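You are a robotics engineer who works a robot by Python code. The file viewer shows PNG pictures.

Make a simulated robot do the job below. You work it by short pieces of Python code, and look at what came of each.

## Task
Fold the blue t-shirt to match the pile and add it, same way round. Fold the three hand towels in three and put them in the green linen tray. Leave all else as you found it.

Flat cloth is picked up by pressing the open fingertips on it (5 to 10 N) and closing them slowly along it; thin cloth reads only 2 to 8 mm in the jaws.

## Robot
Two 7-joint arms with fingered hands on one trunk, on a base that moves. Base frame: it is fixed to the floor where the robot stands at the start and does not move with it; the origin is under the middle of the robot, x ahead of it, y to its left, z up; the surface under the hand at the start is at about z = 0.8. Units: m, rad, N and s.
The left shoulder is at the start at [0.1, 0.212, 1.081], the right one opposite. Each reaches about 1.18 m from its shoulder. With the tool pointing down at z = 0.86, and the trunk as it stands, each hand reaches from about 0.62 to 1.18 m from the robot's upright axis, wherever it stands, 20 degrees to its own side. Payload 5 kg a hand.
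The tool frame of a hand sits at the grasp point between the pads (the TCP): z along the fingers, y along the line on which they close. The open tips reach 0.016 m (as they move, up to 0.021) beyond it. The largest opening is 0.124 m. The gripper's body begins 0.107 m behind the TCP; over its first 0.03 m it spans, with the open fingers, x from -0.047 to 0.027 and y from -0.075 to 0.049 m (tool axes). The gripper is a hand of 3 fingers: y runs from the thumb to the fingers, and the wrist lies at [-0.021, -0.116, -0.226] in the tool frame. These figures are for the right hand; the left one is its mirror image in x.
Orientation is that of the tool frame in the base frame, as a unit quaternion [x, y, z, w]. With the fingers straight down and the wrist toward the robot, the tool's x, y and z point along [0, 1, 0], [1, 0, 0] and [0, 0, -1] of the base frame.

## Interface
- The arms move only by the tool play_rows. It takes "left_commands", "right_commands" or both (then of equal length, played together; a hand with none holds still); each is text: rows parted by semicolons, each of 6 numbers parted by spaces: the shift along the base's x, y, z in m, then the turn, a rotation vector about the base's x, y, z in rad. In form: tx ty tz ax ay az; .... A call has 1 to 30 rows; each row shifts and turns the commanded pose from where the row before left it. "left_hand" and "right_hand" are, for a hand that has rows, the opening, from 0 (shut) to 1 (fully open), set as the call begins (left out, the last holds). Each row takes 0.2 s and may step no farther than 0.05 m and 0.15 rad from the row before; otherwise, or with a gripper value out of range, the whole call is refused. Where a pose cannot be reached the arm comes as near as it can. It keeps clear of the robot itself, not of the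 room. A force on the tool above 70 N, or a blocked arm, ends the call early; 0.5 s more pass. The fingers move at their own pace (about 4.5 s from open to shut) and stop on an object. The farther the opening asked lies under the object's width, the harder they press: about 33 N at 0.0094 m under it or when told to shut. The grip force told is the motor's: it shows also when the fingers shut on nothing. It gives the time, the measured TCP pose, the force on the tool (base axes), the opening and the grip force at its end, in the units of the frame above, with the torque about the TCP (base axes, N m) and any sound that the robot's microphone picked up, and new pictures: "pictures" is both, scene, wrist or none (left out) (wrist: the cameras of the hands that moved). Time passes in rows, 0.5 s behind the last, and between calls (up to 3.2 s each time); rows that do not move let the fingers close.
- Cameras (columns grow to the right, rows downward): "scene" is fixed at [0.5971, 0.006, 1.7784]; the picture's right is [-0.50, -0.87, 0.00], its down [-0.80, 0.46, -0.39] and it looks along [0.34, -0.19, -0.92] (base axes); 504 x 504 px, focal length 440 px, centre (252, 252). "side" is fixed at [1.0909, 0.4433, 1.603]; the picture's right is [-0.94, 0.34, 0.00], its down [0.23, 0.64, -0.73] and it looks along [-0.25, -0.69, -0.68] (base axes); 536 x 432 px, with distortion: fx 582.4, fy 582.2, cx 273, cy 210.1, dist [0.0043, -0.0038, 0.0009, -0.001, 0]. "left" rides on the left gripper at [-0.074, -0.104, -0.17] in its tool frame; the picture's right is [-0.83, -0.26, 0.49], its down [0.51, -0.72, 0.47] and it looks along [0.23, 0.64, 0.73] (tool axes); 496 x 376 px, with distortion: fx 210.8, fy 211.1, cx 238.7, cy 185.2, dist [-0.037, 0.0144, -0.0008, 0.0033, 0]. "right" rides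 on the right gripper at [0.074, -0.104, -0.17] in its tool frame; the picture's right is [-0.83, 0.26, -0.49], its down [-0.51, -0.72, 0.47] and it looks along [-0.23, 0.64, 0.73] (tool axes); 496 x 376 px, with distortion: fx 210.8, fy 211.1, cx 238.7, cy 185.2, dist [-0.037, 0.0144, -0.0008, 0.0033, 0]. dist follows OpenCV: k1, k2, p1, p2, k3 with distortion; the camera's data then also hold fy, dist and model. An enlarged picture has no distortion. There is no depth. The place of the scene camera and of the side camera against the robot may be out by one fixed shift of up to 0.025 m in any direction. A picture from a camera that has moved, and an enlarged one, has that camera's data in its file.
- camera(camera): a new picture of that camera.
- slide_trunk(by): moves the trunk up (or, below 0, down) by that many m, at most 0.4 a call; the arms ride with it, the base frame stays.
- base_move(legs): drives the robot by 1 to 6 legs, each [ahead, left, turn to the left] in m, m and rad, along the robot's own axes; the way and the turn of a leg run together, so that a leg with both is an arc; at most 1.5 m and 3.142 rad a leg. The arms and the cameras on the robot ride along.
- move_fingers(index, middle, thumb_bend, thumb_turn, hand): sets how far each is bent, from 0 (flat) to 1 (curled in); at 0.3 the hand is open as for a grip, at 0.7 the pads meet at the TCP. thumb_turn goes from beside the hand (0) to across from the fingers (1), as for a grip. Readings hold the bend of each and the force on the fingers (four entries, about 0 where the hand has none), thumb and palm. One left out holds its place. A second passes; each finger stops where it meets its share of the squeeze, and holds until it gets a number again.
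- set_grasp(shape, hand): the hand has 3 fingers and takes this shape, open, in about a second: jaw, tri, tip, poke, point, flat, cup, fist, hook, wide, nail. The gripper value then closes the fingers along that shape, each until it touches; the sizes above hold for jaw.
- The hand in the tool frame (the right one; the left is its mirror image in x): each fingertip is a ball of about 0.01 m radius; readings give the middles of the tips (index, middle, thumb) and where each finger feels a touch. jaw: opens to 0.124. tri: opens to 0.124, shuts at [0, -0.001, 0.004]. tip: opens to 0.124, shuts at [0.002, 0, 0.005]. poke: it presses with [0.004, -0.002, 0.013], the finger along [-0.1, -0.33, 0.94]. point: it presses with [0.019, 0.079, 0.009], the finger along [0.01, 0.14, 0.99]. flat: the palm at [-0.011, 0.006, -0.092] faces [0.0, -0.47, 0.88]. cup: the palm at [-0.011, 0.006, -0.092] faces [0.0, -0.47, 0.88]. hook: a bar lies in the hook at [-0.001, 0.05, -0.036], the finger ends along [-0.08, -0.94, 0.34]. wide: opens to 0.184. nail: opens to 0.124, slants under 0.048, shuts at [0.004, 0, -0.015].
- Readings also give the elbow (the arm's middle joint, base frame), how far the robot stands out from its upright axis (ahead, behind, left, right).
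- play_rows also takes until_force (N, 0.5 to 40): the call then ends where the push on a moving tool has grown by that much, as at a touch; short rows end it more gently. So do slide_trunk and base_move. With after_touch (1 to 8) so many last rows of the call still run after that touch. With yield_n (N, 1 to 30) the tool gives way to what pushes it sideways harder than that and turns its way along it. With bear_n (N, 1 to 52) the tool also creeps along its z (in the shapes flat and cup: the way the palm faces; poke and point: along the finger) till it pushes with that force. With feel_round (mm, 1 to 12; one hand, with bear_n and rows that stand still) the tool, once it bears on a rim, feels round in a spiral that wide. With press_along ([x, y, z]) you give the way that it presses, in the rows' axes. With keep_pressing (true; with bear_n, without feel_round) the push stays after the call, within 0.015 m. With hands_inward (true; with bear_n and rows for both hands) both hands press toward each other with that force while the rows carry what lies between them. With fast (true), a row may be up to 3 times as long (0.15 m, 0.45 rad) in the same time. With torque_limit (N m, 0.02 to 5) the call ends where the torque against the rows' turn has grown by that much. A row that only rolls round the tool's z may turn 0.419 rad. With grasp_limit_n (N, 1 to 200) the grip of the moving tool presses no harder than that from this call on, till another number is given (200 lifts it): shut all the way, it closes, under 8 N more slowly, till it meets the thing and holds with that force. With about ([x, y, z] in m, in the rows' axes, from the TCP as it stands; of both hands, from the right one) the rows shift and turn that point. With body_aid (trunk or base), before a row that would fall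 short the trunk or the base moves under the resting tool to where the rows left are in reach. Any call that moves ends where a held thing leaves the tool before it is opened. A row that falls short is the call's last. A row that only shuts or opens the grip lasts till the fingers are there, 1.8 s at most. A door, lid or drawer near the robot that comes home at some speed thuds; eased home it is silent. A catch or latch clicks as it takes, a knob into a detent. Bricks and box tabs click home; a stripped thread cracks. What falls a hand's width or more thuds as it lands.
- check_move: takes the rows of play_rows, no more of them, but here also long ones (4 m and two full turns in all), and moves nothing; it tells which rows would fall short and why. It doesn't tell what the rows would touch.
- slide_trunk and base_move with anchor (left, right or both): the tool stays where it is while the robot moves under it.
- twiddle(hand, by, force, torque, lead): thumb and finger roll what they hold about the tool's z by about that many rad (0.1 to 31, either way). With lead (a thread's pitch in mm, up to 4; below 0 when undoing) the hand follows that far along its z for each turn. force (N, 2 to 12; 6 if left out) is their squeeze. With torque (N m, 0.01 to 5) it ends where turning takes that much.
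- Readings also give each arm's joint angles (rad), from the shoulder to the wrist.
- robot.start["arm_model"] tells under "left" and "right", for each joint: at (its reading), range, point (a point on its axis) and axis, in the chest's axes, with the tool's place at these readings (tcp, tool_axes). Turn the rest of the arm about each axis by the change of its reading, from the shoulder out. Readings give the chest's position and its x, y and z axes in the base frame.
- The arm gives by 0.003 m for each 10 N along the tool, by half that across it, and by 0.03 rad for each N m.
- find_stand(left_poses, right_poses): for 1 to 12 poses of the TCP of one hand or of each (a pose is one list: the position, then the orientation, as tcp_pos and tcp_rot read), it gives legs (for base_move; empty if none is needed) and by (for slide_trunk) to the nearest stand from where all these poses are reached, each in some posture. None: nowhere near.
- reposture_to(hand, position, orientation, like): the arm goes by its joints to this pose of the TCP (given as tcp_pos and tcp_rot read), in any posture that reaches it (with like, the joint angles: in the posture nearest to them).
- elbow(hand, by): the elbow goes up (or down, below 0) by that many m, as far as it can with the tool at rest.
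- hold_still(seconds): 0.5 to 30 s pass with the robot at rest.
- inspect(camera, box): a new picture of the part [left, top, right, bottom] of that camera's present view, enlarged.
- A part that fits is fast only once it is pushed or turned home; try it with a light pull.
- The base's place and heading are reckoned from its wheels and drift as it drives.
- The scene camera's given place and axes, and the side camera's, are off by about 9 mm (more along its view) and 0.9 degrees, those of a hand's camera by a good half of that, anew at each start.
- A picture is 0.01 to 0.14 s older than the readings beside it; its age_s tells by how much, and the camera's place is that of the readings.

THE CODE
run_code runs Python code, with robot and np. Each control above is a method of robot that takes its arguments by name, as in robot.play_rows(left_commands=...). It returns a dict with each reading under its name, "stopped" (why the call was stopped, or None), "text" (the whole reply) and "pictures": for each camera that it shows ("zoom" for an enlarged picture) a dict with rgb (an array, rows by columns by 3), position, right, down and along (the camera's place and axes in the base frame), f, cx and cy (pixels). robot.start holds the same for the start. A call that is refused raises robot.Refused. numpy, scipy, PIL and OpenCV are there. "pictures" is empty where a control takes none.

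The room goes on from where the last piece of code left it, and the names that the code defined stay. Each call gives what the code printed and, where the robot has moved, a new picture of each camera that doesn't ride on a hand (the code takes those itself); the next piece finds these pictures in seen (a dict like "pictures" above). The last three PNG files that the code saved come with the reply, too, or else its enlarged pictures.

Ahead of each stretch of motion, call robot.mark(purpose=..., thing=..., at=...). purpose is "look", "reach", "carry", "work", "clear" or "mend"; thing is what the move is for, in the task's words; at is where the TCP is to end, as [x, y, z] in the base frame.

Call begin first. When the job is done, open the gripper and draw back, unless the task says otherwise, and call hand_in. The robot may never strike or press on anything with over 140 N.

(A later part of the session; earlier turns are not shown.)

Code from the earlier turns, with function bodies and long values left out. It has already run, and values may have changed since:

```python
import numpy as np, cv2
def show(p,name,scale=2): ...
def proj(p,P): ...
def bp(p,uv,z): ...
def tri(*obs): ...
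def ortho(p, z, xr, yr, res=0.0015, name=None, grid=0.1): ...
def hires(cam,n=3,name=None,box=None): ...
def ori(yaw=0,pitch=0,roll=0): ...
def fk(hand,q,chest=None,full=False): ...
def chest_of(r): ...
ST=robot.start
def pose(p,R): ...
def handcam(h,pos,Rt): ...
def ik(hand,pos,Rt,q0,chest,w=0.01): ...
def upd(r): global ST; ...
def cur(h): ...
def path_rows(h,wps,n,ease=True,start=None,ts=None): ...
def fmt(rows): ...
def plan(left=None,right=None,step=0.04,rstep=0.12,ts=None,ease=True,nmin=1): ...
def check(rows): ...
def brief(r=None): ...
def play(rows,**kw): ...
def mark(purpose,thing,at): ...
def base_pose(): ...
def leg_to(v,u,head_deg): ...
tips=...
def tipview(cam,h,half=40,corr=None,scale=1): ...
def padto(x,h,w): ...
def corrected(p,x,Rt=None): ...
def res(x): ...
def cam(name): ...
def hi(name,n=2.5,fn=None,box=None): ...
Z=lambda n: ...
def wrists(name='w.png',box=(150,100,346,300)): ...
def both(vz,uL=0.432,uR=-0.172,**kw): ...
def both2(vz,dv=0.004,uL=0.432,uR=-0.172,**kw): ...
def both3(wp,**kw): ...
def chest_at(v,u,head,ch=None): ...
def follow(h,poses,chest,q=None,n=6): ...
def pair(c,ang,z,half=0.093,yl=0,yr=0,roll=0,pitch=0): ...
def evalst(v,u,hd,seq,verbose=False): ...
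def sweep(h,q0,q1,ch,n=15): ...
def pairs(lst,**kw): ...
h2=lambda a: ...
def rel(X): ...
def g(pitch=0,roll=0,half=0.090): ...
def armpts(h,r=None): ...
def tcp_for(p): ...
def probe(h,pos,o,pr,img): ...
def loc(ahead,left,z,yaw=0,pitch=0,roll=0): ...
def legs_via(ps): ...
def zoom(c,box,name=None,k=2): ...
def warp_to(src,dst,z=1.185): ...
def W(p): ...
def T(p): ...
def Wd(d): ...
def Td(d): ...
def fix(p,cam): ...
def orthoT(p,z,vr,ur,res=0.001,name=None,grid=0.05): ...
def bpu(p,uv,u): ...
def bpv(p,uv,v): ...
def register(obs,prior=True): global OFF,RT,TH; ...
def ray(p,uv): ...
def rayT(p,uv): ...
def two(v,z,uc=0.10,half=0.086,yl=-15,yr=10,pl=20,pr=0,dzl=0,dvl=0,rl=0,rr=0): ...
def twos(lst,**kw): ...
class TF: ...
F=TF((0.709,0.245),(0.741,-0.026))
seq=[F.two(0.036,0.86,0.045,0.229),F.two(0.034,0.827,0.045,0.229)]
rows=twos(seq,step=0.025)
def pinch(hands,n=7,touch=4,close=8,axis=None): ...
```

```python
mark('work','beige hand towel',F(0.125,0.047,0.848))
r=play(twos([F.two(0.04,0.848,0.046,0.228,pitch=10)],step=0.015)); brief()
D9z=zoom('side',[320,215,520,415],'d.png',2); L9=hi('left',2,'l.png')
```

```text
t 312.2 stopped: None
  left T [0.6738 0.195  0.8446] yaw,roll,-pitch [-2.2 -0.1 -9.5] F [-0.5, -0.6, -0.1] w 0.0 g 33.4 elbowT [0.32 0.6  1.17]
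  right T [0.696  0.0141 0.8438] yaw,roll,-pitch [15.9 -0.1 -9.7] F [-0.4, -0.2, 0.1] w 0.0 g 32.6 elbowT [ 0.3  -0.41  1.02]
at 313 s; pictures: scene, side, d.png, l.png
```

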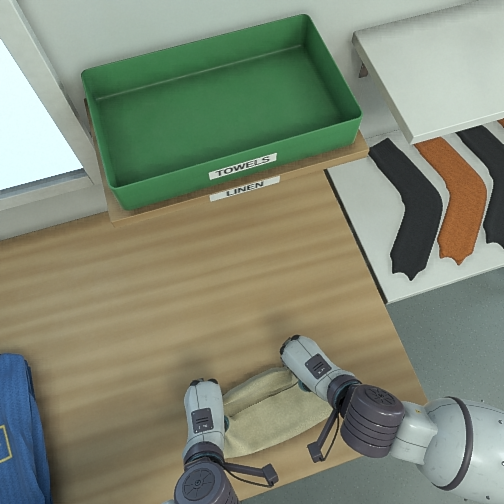

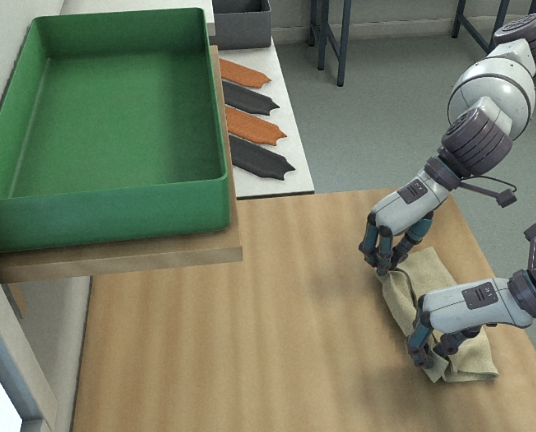

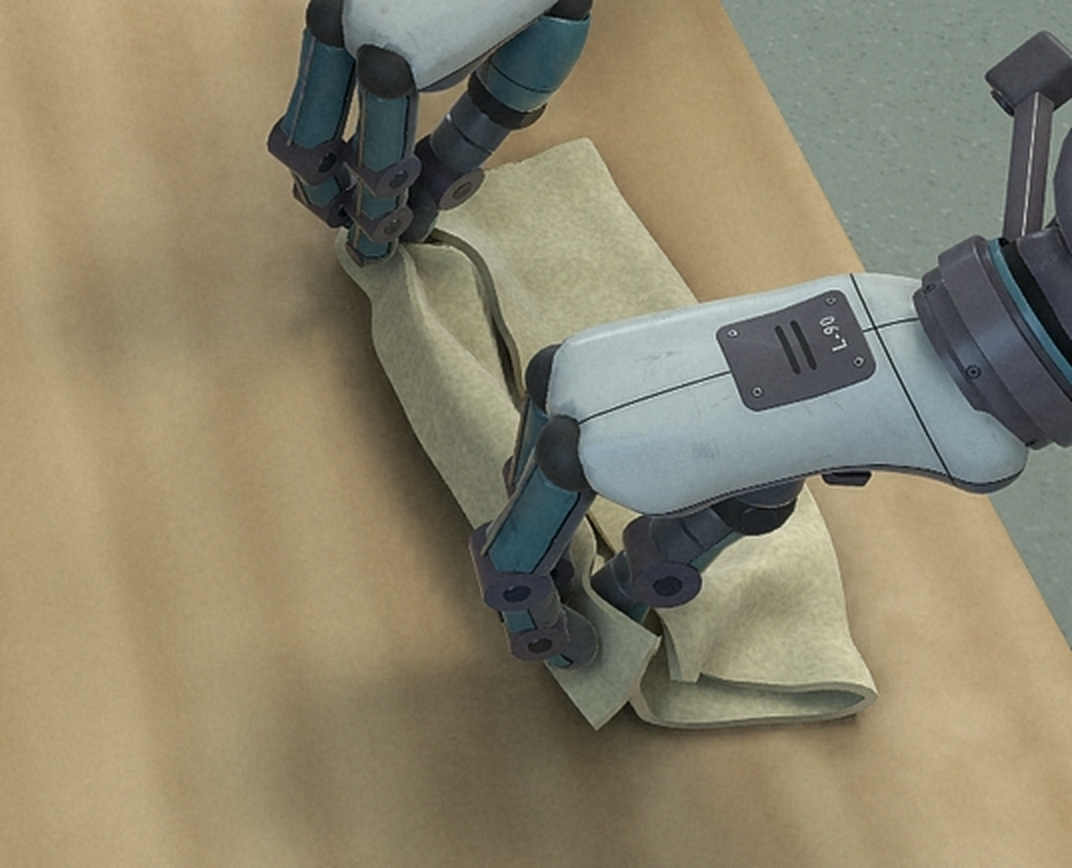

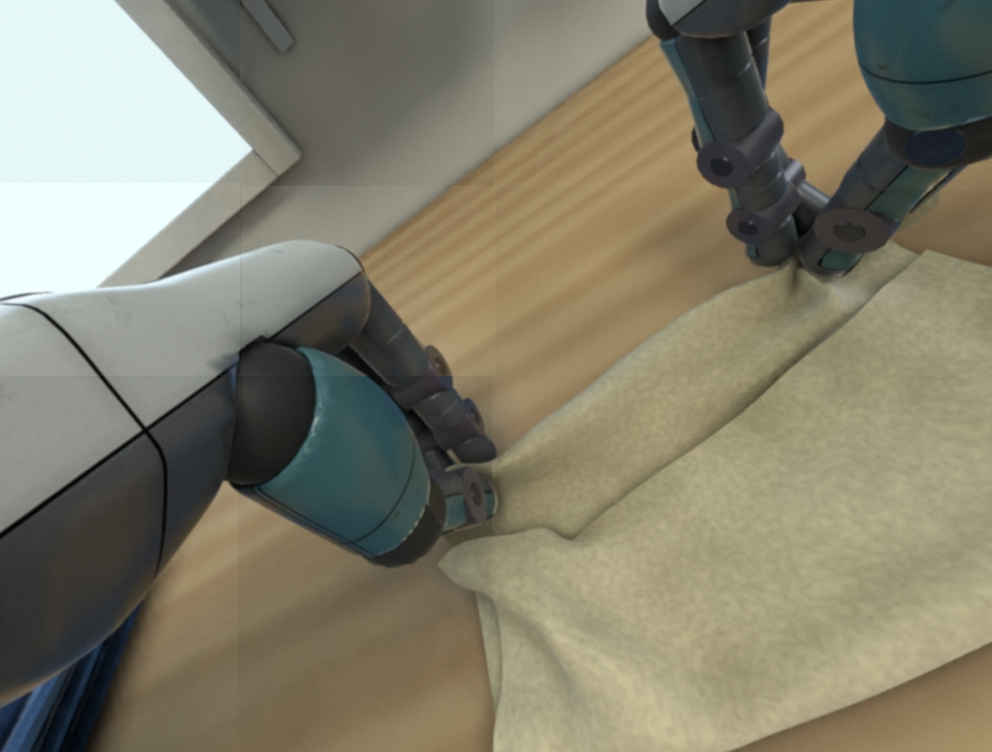

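```python
for uv in ((590,139),(877,695)): print(F.ab(T(bp(D9z,h2(np.array(uv,float)),0.812))))
fold=[F.two(0.062,0.866,0.047,0.227,pitch=22),F.two(0.095,0.868,0.047,0.227,pitch=38),F.two(0.122,0.85,0.047,0.227,pitch=50)]
rows=twos(fold,step=0.015,rstep=0.09); print(len(rows['left']),check(rows)[:300])
r=play(rows); brief()
D9z=zoom('side',[336,215,536,415],'d.png',2); L9=hi('left',2,'l.png')
S9=hi('scene',2.5); o=orthoT(S9,0.815,(0.45,0.80),(-0.12,0.32),res=0.0005,name='o1.png')
```

```text
[0.1613 0.2657]
[ 0.1381 -0.0032]
11 every row is in reach
left fingertips at the last pose, as now bent (base frame): [[0.688, 0.019, 0.851], [0.694, 0.042, 0.85], [0.676, 0.032, 0.837]]
right fingertips at the last pose, as now bent (base frame): [[0.661, -0.138, 0.85], [0.658, -0.158, 0.848], [0.647, -0.145, 0.835]]
t 315.3 stopped: None
  left T [0.593  0.1834 0.8498] yaw,roll,-pitch [ -2.5   0.1 -50.2] F [-0.7, -0.4, 0.4] w 0.0 g 33.0 elbowT [0.26 0.61 1.08]
  right T [0.6141 0.0053 0.8493] yaw,roll,-pitch [ 16.   -0.1 -50. ] F [-0.4, -0.4, 0.7] w 0.0 g 32.8 elbowT [ 0.11 -0.44  0.92]
at 315 s; pictures: scene, side, d.png, l.png, o1.png
```

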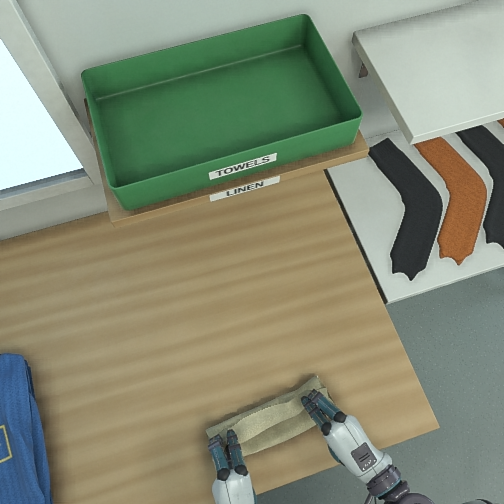

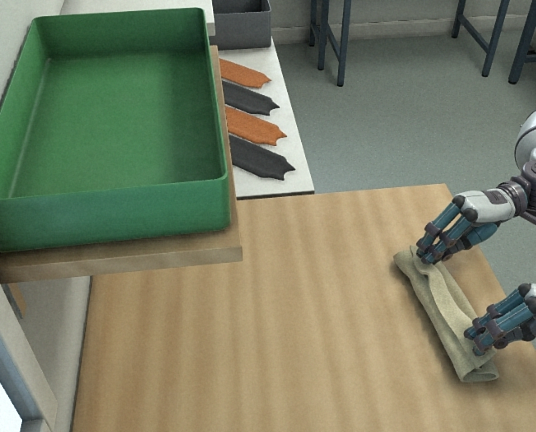

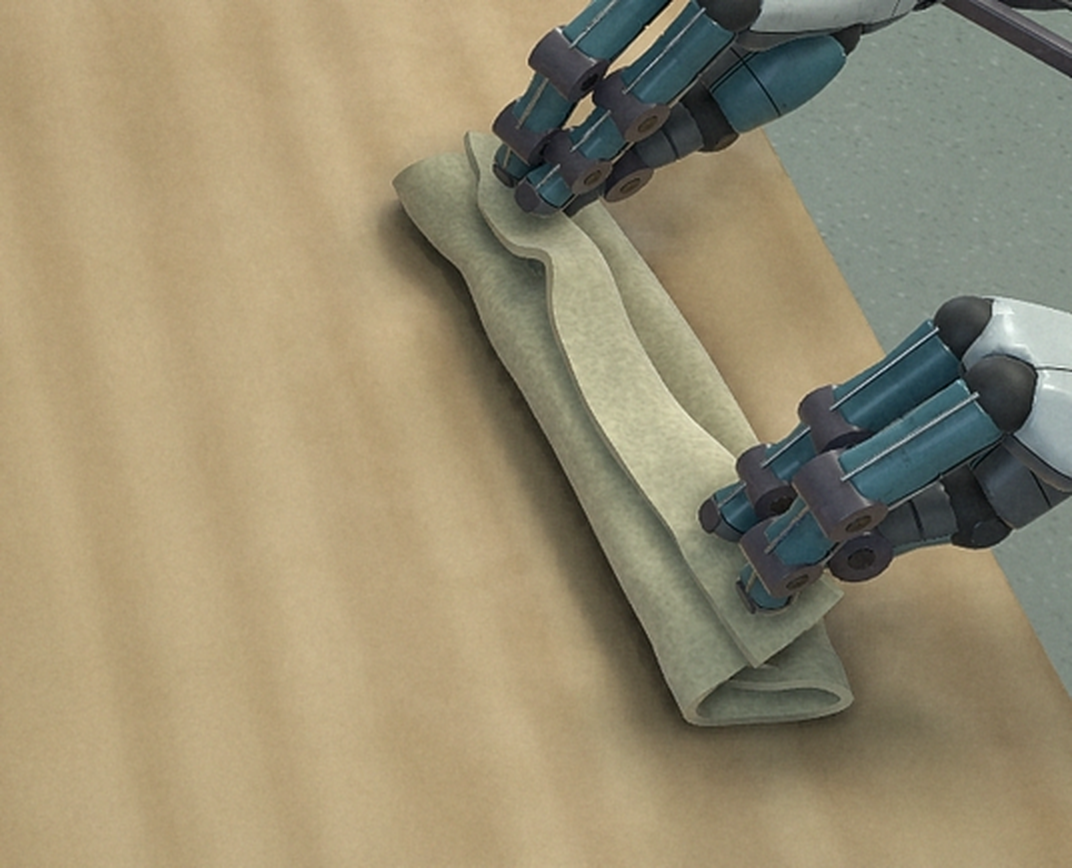

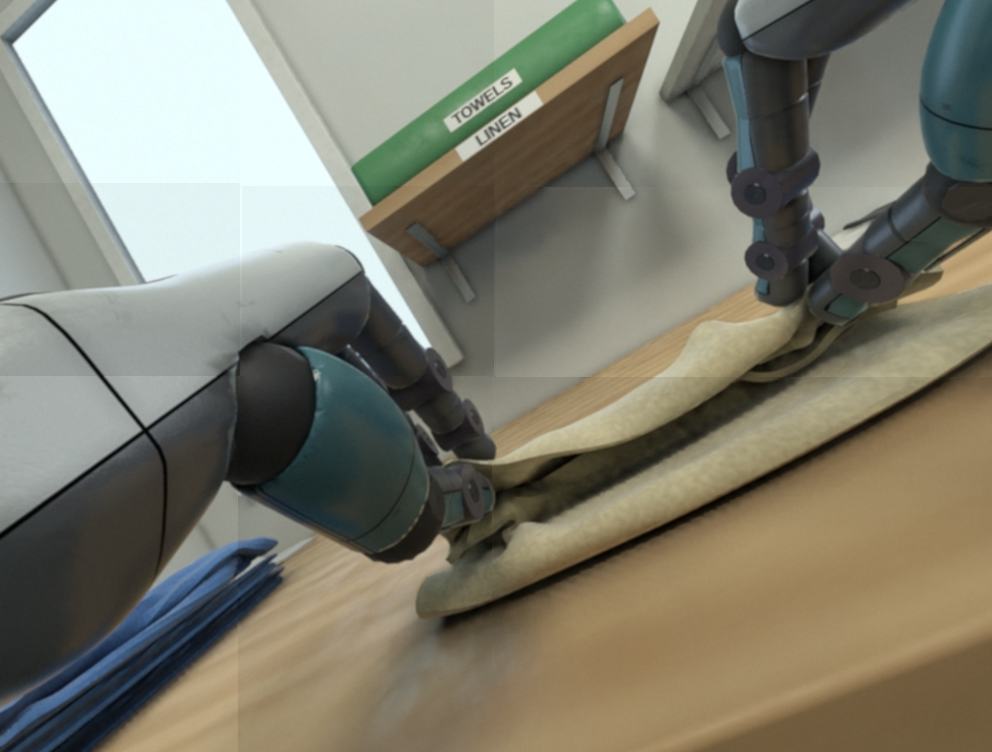

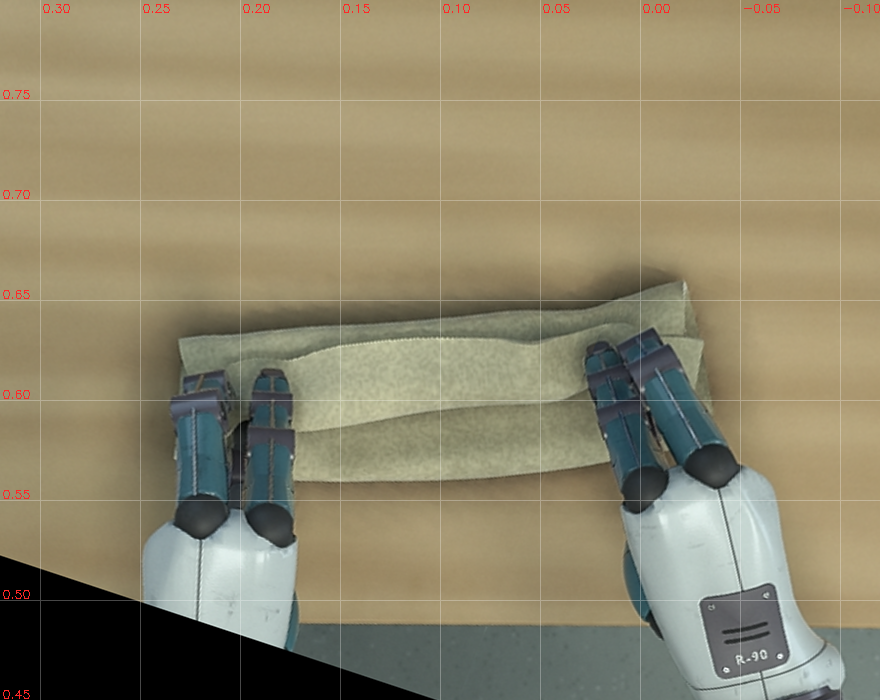

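```python
mark('clear','beige hand towel',F(0.15,0.047,0.87))
rows=twos([F.two(0.122,0.858,0.047,0.227,pitch=50)],nmin=6)
r=play(rows,left_hand=0.4,right_hand=0.4); brief()
D9z=zoom('side',[336,215,536,415],'d.png',2); L9=hi('left',2,'l.png')
```

```text
t 317.7 stopped: None
  left T [0.5933 0.184  0.8582] yaw,roll,-pitch [ -2.5   0.1 -50.2] F [-0.6, -0.9, 0.7] w 0.0505 g 0.0 elbowT [0.25 0.62 1.08]
  right T [0.6149 0.0056 0.8586] yaw,roll,-pitch [ 15.4   0.3 -50.3] F [-0.6, -0.1, 0.2] w 0.0502 g 0.0 elbowT [ 0.11 -0.44  0.91]
at 318 s; pictures: scene, side, d.png, l.png
```

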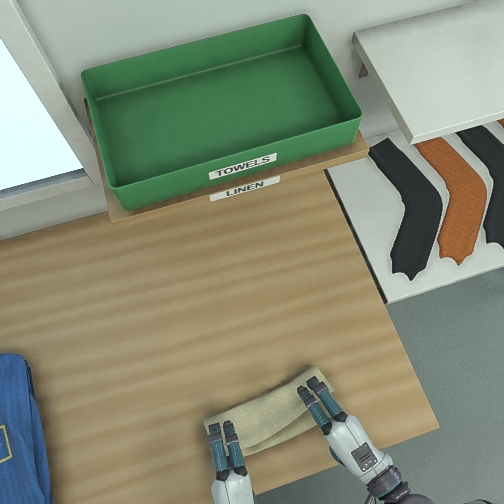

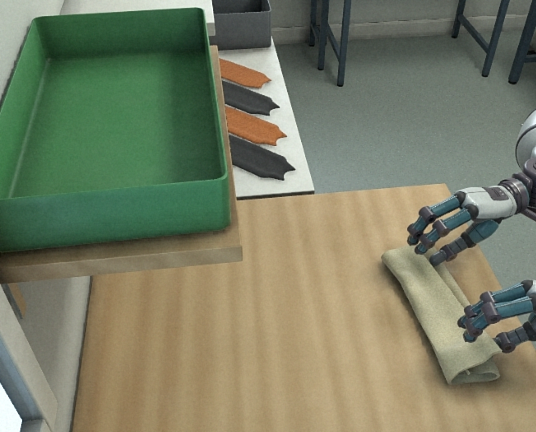

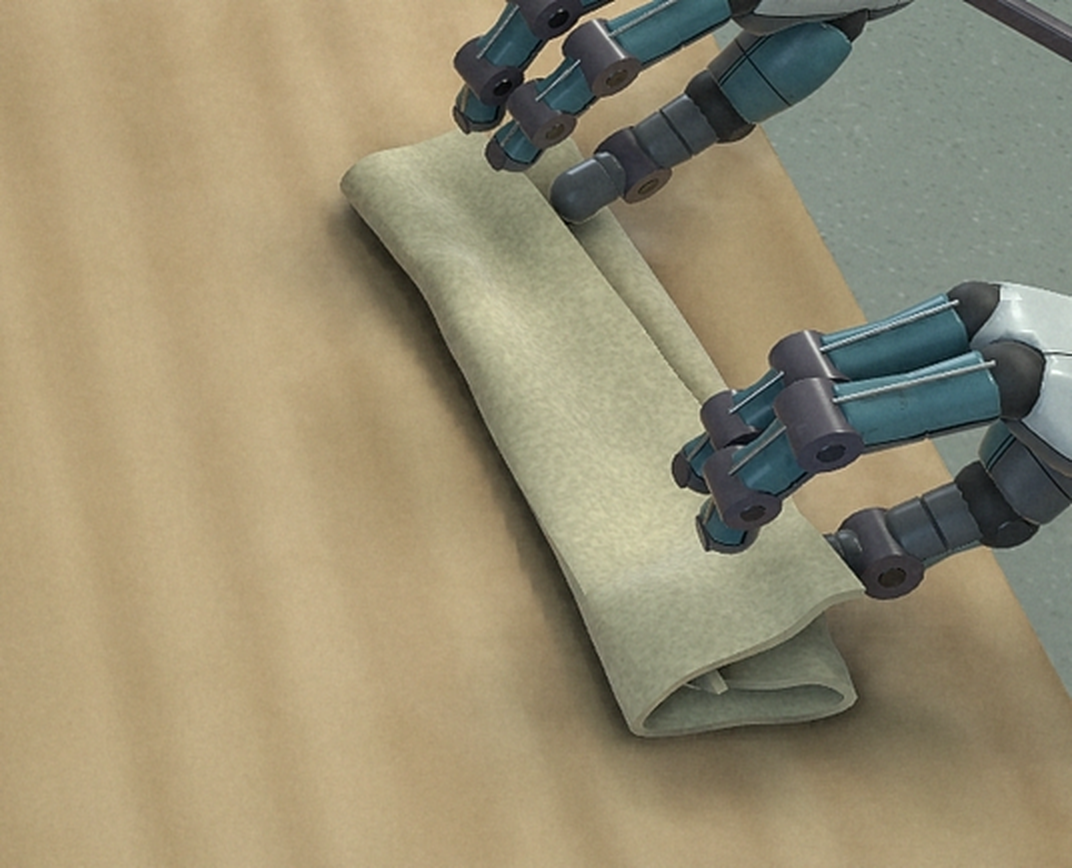

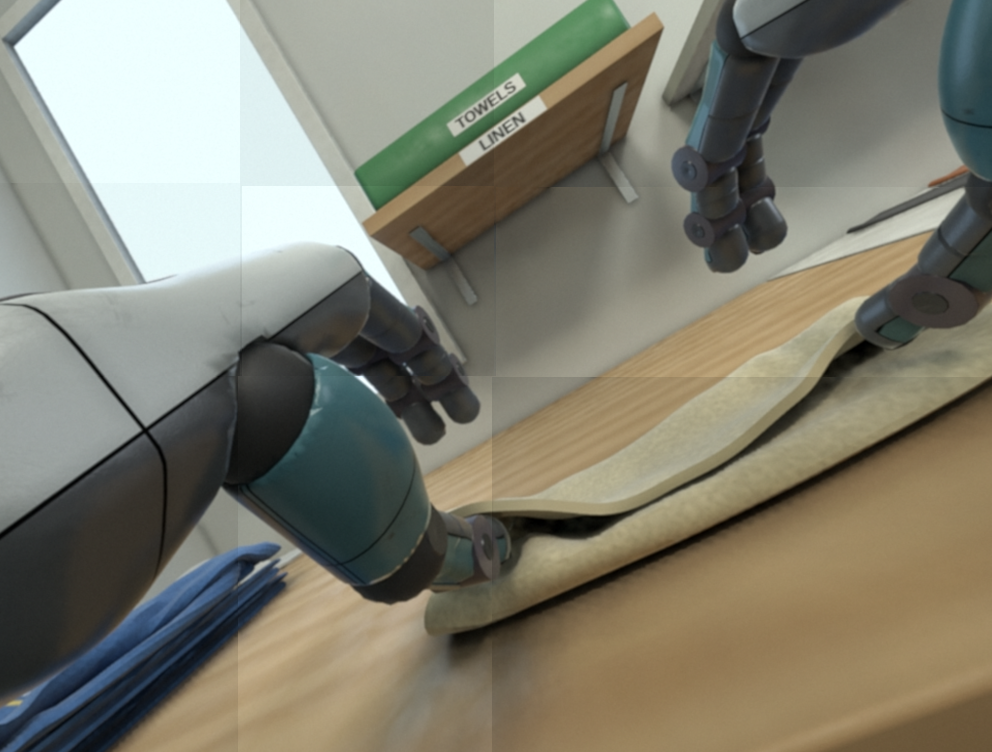

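```python
a0=F.ang
Lp=[(F(0.150,0.047,0.866),ori(a0-9,48)),(F(0.155,0.035,0.905),ori(a0-35,28)),(F(0.115,0.03,0.895),ori(a0-90,0))]
Rp=[(F(0.150,0.227,0.866),ori(a0+9,48)),(F(0.155,0.239,0.905),ori(a0+35,28)),(F(0.115,0.244,0.895),ori(a0+90,0))]
rows=plan(left=Lp,right=Rp,step=0.03,rstep=0.14,ts=[0.15,0.45,1.0]) if False else plan(left=Lp,right=Rp,step=0.03,rstep=0.14)
print(len(rows['left']),check(rows)[:600])
```

```text
15 every row is in reach
left fingertips at the last pose, as now bent (base frame): [[0.68, 0.013, 0.89], [0.702, 0.009, 0.89], [0.699, 0.082, 0.891]]
right fingertips at the last pose, as now bent (base frame): [[0.656, -0.129, 0.89], [0.68, -0.133, 0.89], [0.653, -0.201, 0.891]]
at 318 s; pictures: scene, side
```

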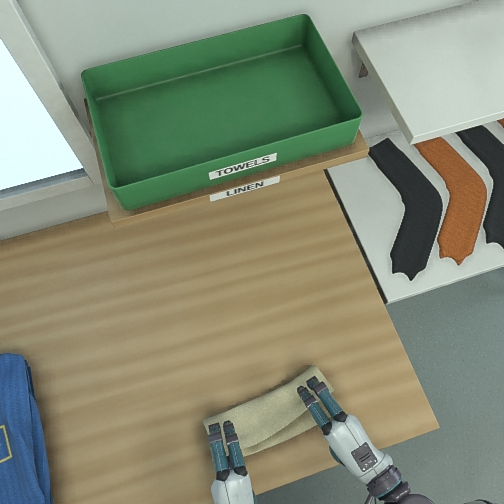

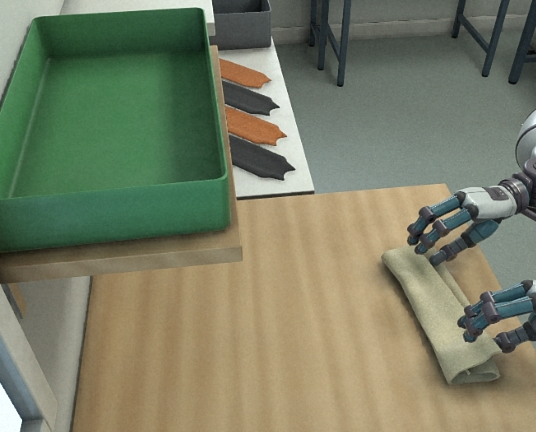

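```python
rows=plan(left=Lp,right=Rp,step=0.03,rstep=0.145,ts=[0,0.2,0.48,1.0]); print(len(rows['left']))
mark('reach','beige hand towel',F(0.11,0.038,0.82))
r=play(rows); brief()
S9=hi('scene',2.5); o=orthoT(S9,0.815,(0.45,0.80),(-0.12,0.32),res=0.0005,name='o1.png')
D9z=zoom('side',[336,215,536,415],'d.png',2); R9=hi('right',2,'r.png'); L9=hi('left',2)
```

```text
17
t 324.5 stopped: None
  left T [0.5987 0.2015 0.8958] yaw,roll,-pitch [-83.2  -0.    0.2] F [0.0, 0.1, 0.1] w 0.0505 g 0.0 elbowT [0.28 0.62 1.13]
  right T [ 0.6234 -0.0114  0.8954] yaw,roll,-pitch [97.  -0.2 -0.1] F [0.0, -0.2, 0.4] w 0.0498 g 0.0 elbowT [ 0.36 -0.45  1.2 ]
at 325 s; pictures: scene, side, o1.png, d.png, r.png
```

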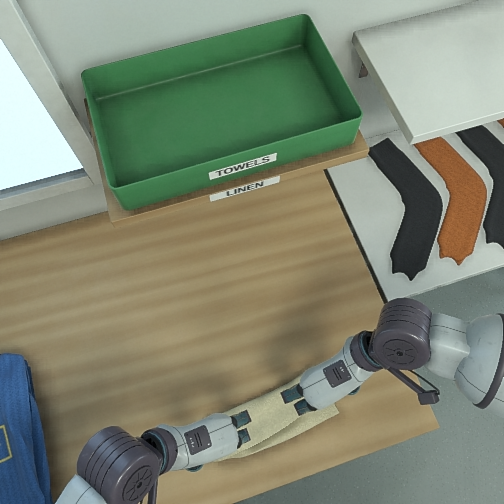

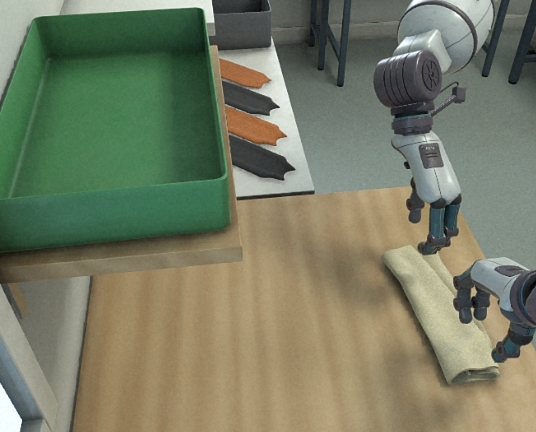

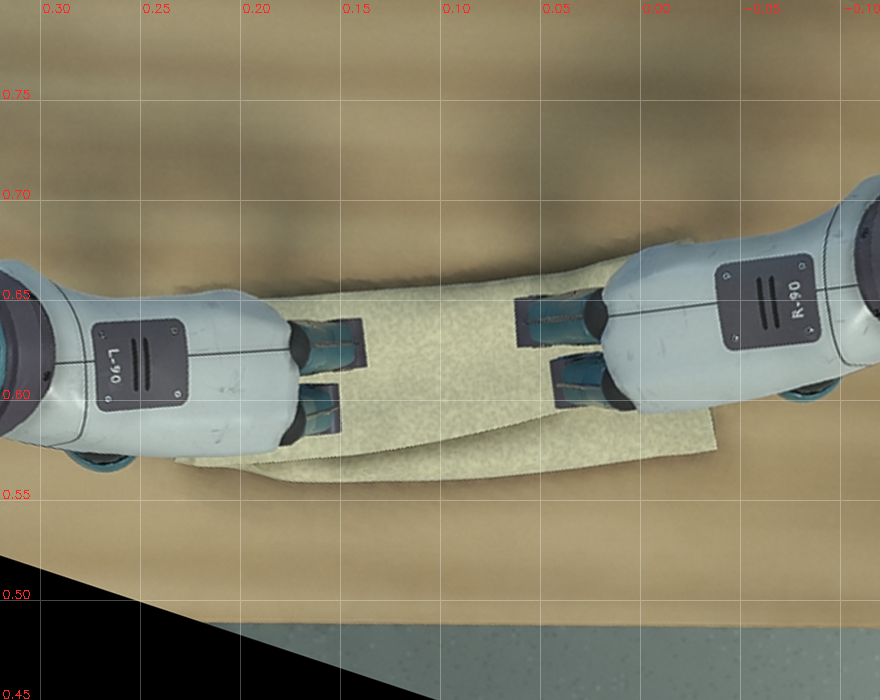

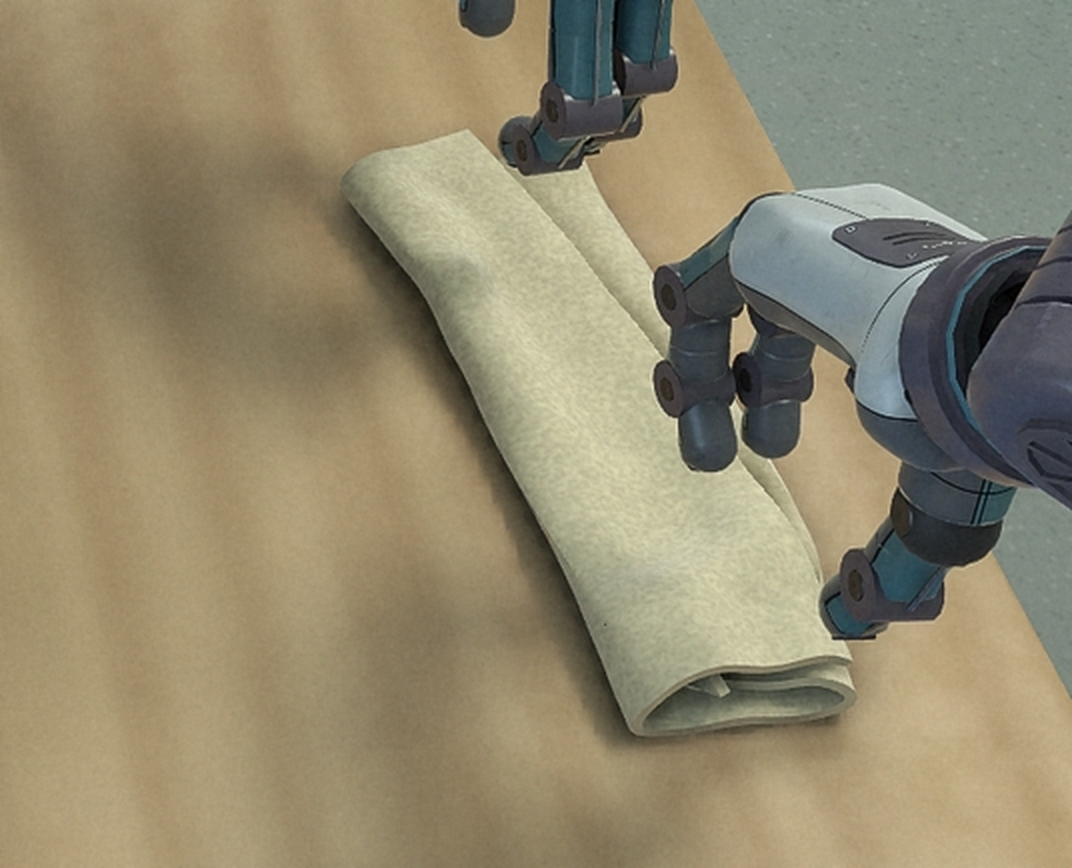

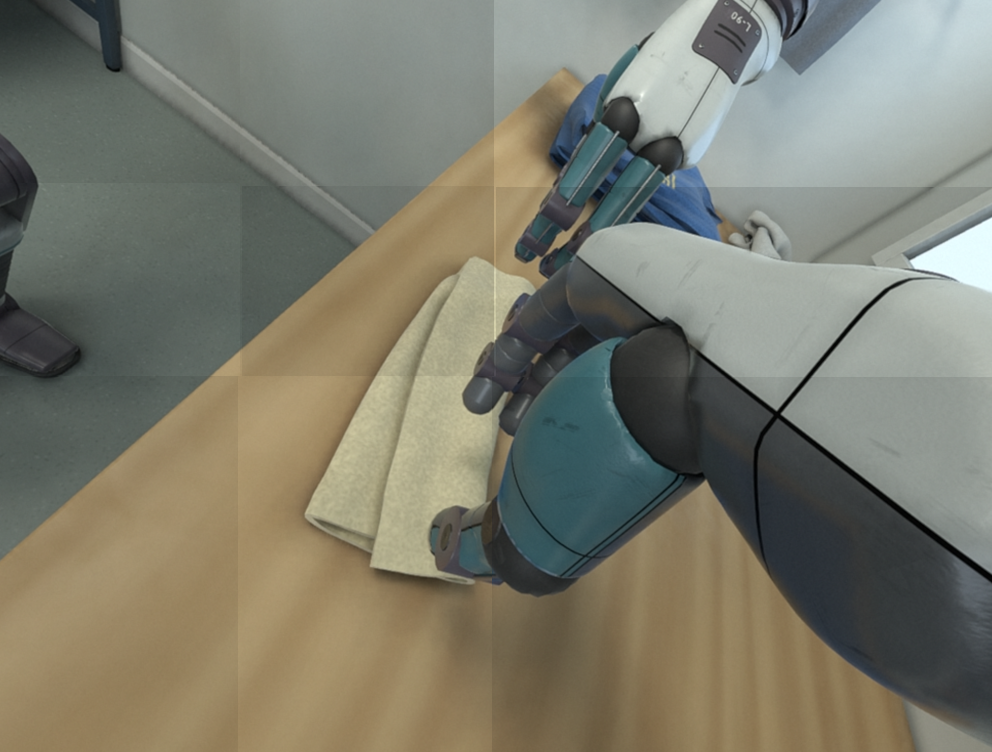

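```python
mark('reach','beige hand towel',F(0.101,0.04,0.82))
Lp=[(F(0.101,0.040,0.86),ori(-88,0)),(F(0.101,0.040,0.826),ori(-88,0))]
Rp=[(F(0.089,0.233,0.86),ori(92,0)),(F(0.088,0.233,0.827),ori(92,0))]
r=play(plan(left=Lp,right=Rp,step=0.025)); brief()
r=play({'left':Z(4)},bear_n=6,keep_pressing=True); brief()
mark('work','beige hand towel',F(0.117,0.233,0.827))
r=play(plan(right=[(F(0.117,0.233,0.8265),ori(92,0))],step=0.008)); brief()
D9z=zoom('side',[336,215,536,415],'d.png',2); R9=hi('right',2,'r.png')
S9=hi('scene',2.5); o=orthoT(S9,0.815,(0.45,0.80),(-0.12,0.32),res=0.0005,name='o1.png')
```

```text
t 326.2 stopped: None
  left T [0.6131 0.1937 0.8258] yaw,roll,-pitch [-87.7  -0.    0.1] F [-0.4, -0.3, 1.3] w 0.0505 g 0.0 elbowT [0.29 0.59 1.1 ]
  right T [0.6484 0.0037 0.8268] yaw,roll,-pitch [92.   0.3  0. ] F [0.0, -0.1, 0.5] w 0.0498 g 0.1 elbowT [ 0.38 -0.42  1.16]
t 327.6 stopped: None
  left T [0.6132 0.1933 0.8229] yaw,roll,-pitch [-87.6   0.1  -0.1] F [-0.1, -0.1, 3.7] w 0.0498 g 0.1 elbowT [0.29 0.59 1.1 ]
  right T [0.6484 0.0037 0.8266] yaw,roll,-pitch [92.   0.3  0. ] F [0.0, -0.1, 0.5] w 0.0498 g 0.1 elbowT [ 0.38 -0.42  1.16]
t 329.2 stopped: None
  left T [0.6133 0.1933 0.8217] yaw,roll,-pitch [-87.6   0.1  -0.2] F [-0.2, 0.9, 5.5] w 0.0494 g 0.0 elbowT [0.29 0.59 1.1 ]
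  right T [0.6202 0.0003 0.8267] yaw,roll,-pitch [91.9  0.2  0.1] F [0.2, -0.3, 0.2] w 0.0502 g 0.1 elbowT [ 0.36 -0.43  1.17]
at 329 s; pictures: scene, side, d.png, r.png, o1.png
```

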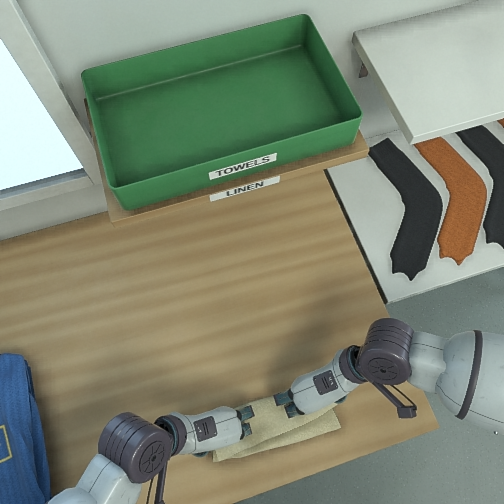

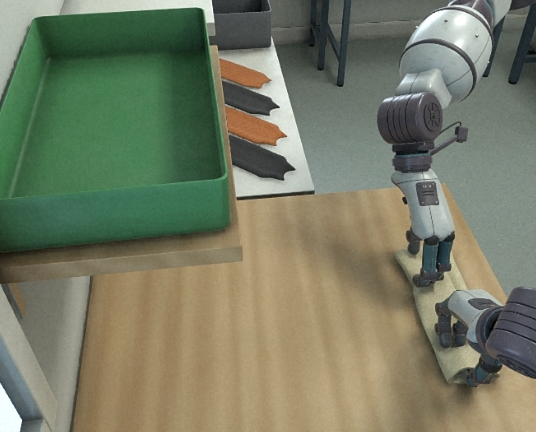

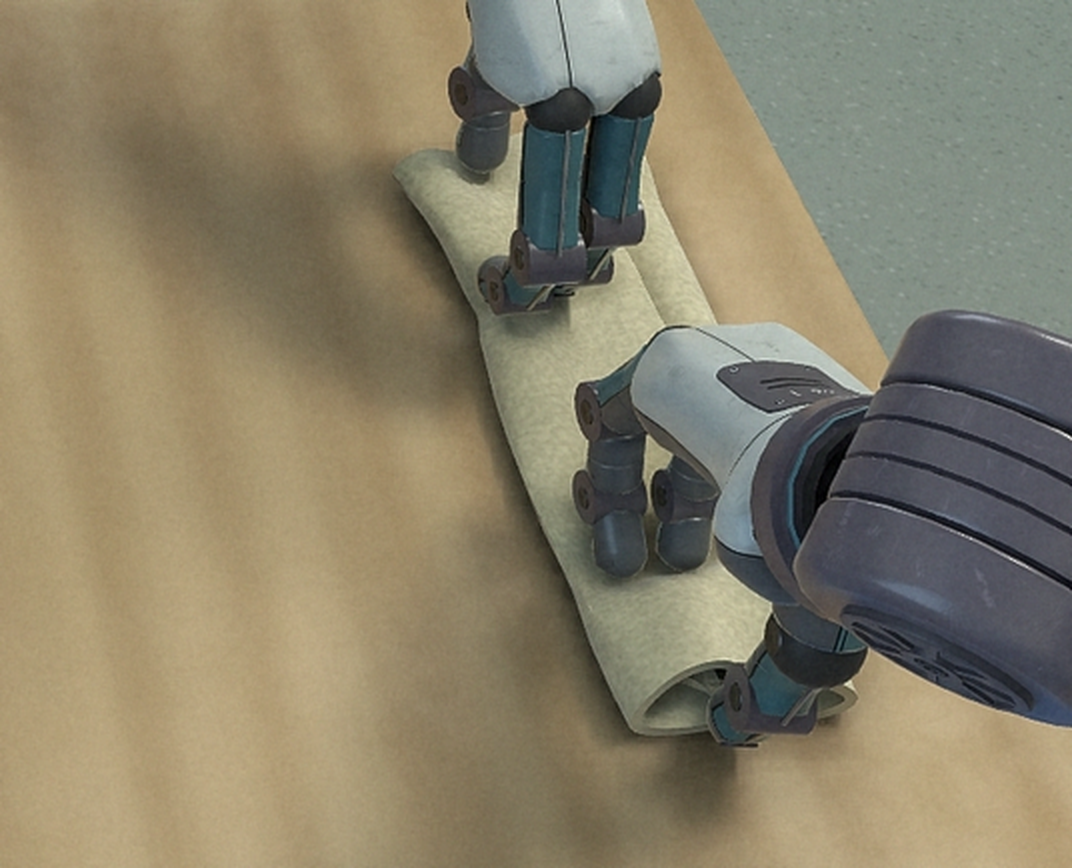

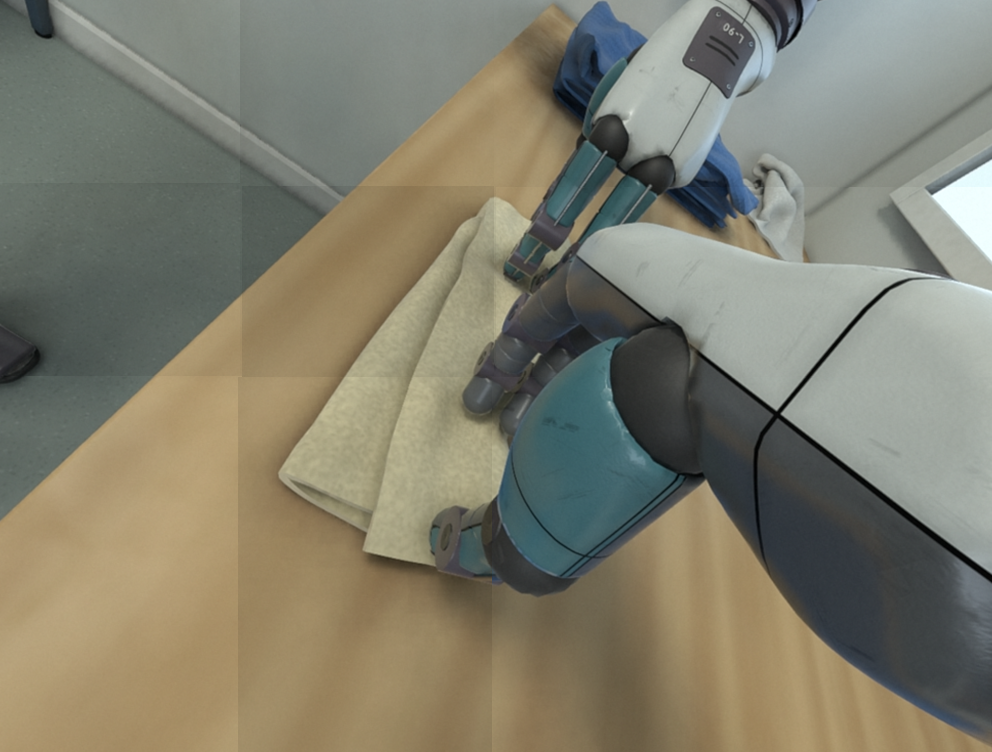

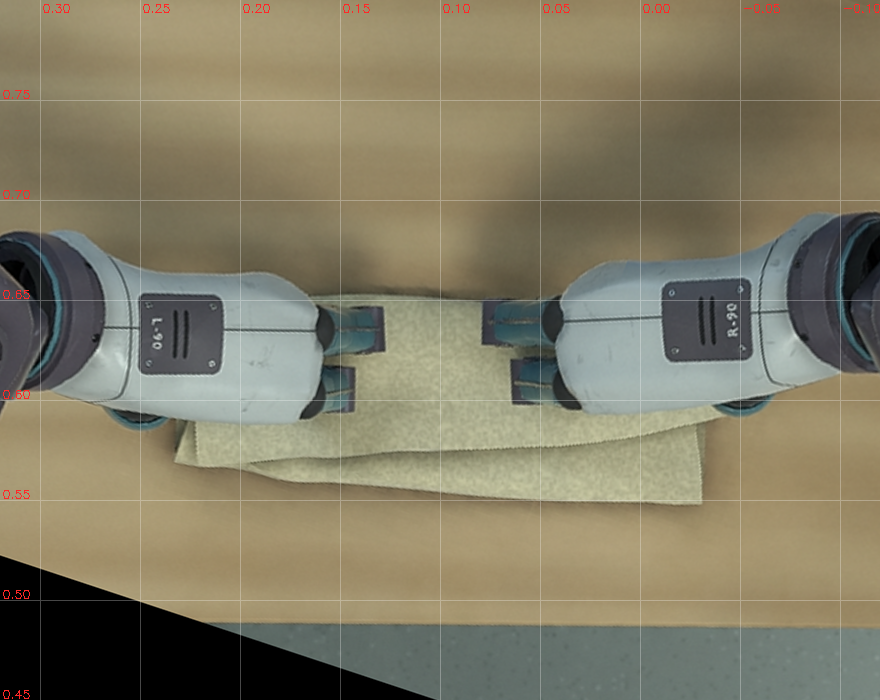

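```python
for uv,z in (((393,175),0.812),((478,320),0.812),((645,738),0.803)): print(T(bp(D9z,h2(np.array(uv,float)),z)).round(3))
Rp=[(W([0.618,-0.002,0.868]),ori(70,0)),(W([0.610,-0.003,0.868]),ori(22,4)),(W([0.608,-0.002,0.83]),ori(8,5))]
rows=plan(right=Rp,step=0.025,rstep=0.145,ts=[0,0.28,0.72,1]); print(len(rows['right']),check(rows)[:500])
```

```text
[ 0.658 -0.027  0.812]
[0.647 0.053 0.812]
[0.644 0.233 0.803]
16 every row is in reach
right fingertips at the last pose, as now bent (base frame): [[0.683, -0.149, 0.828], [0.68, -0.174, 0.828], [0.613, -0.148, 0.823]]
at 329 s; pictures: scene, side
```

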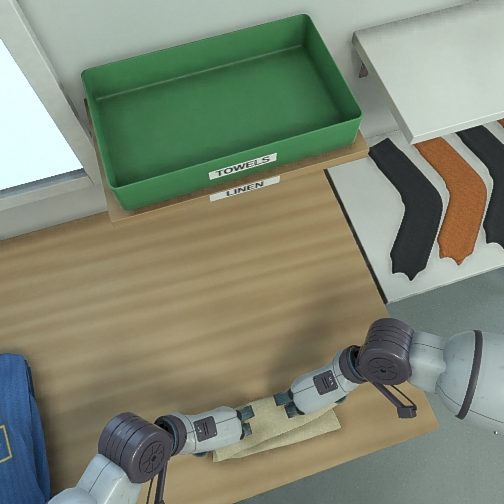

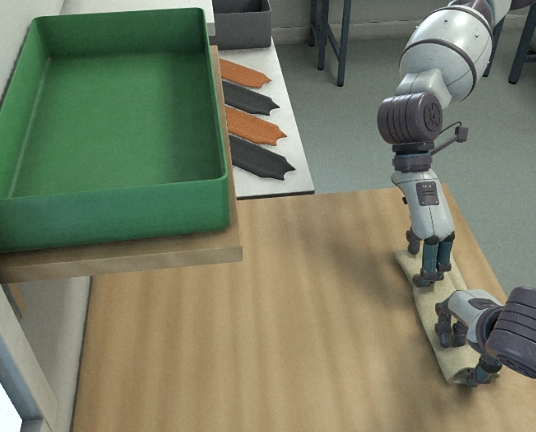

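```python
mark('mend','beige hand towel',W([0.608,-0.002,0.822]))
r=play(rows,right_hand=0.70)
r=play({'right':Z(5)},bear_n=4,press_along=[0,0,-1]); brief(); print(T(tips('right')).round(3), r['right_bend'], r['right_finger forces'])
D9z=zoom('side',[366,215,486,335],'d.png',2); R9=hi('right',2,'r.png')
```

```text
t 334.5 stopped: None
  left T [0.6133 0.1932 0.8214] yaw,roll,-pitch [-87.6   0.2  -0.3] F [0.4, -0.3, 5.4] w 0.0502 g 0.1 elbowT [0.29 0.59 1.1 ]
  right T [ 0.6078 -0.0021  0.8223] yaw,roll,-pitch [ 7.9 -0.2 -4.9] F [-0.4, -0.5, 0.6] w 0.0863 g 0.1 elbowT [ 0.33 -0.45  1.11]
[[ 0.658  0.015  0.822]
 [ 0.663 -0.011  0.822]
 [ 0.555 -0.01   0.814]] [0.43, 0.42, 0.42, 0.99] [0.0, 0.1, 0.0, 0.0, 0.0, 0.0]
at 334 s; pictures: scene, side, d.png, r.png
```

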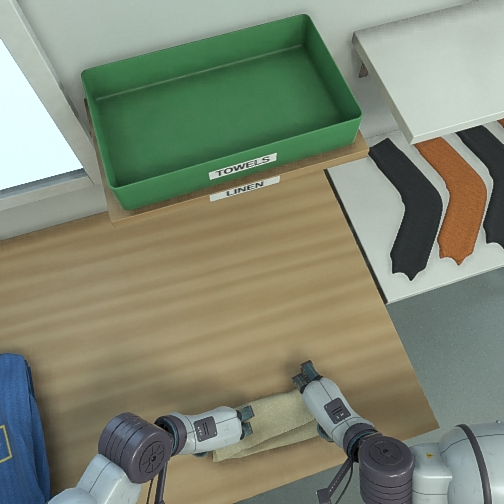

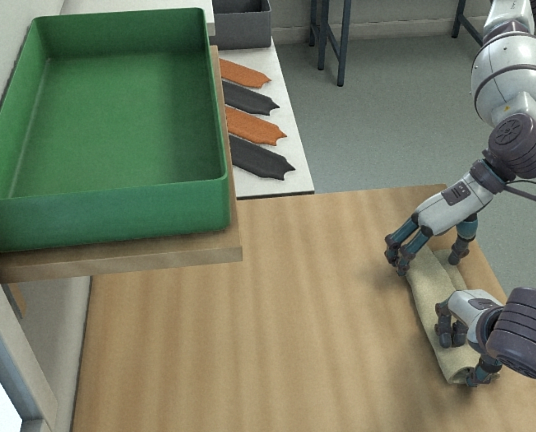

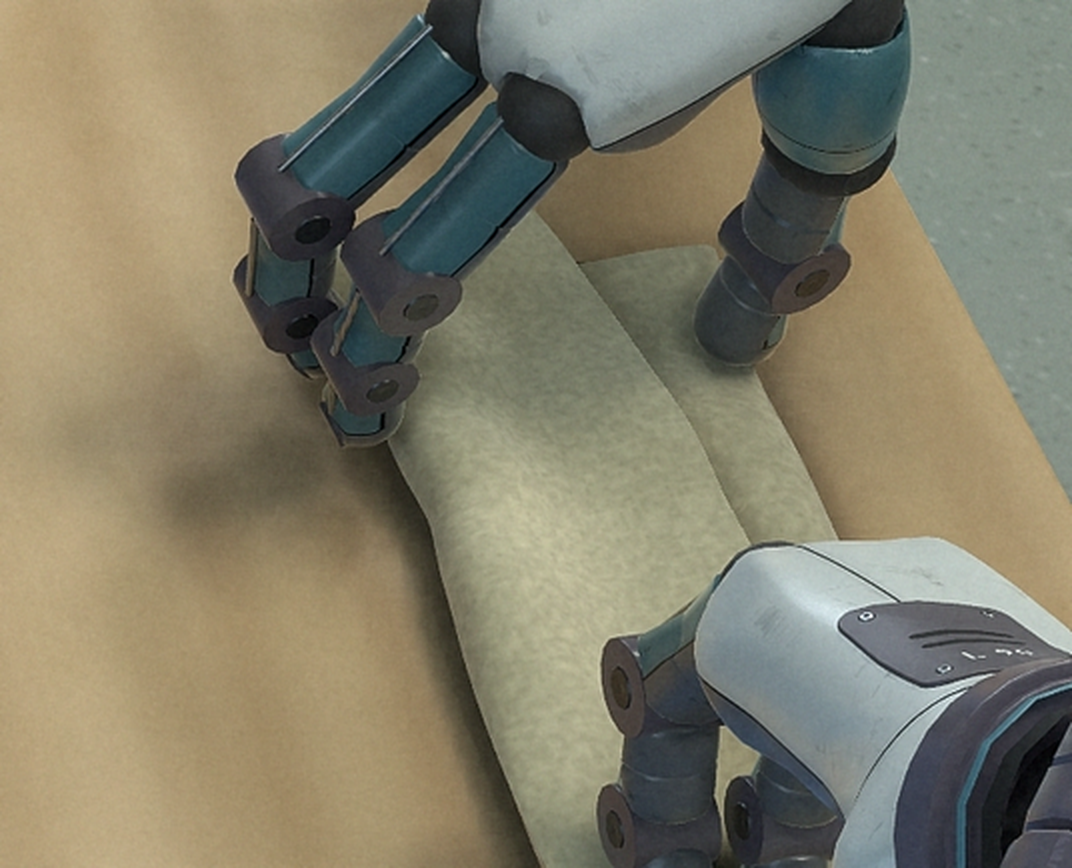

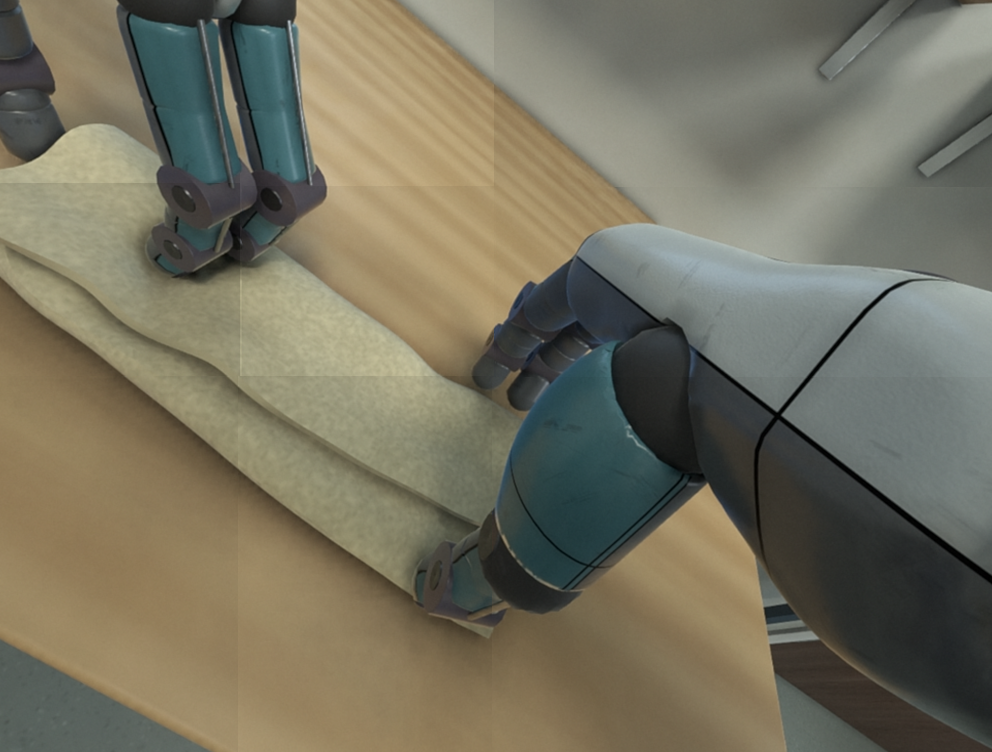

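```python
p,R_=cur('right')
rows=plan(right=[(p,ori(8,8))],nmin=2); rows['right']=np.vstack([rows['right'],Z(2)])
r=play(rows,bear_n=4,press_along=[0,0,-1]); brief(); print(T(tips('right')).round(3))
r=upd(robot.move_fingers(index=0.62,middle=0.64,hand='right')); brief(); print(T(tips('right')).round(3), r['right_bend'])
D9z=zoom('side',[366,215,486,335],'d.png',2); R9=hi('right',2,'r.png')
```

```text
t 335.8 stopped: None
  left T [0.6132 0.1933 0.8215] yaw,roll,-pitch [-87.6   0.2  -0.3] F [0.9, 0.1, 5.4] w 0.0498 g 0.0 elbowT [0.29 0.59 1.1 ]
  right T [ 0.6077 -0.0017  0.8232] yaw,roll,-pitch [ 7.9 -0.1 -7.7] F [-1.0, -0.8, 3.5] w 0.0851 g 0.1 elbowT [ 0.32 -0.45  1.11]
[[ 0.658  0.015  0.825]
 [ 0.663 -0.01   0.826]
 [ 0.554 -0.009  0.813]]
t 336.9 stopped: None
  left T [0.613  0.1932 0.8216] yaw,roll,-pitch [-87.6   0.2  -0.3] F [0.2, -0.1, 5.3] w 0.0498 g 0.1 elbowT [0.29 0.59 1.1 ]
  right T [ 0.608  -0.002   0.8227] yaw,roll,-pitch [ 8.  -0.4 -7.9] F [-1.2, -0.3, 3.8] w 0.0623 g 0.1 elbowT [ 0.32 -0.45  1.11]
[[ 0.63   0.01   0.821]
 [ 0.63  -0.015  0.821]
 [ 0.556 -0.01   0.813]] [0.62, 0.63, 0.45, 1.0]
at 337 s; pictures: scene, side, d.png, r.png
```

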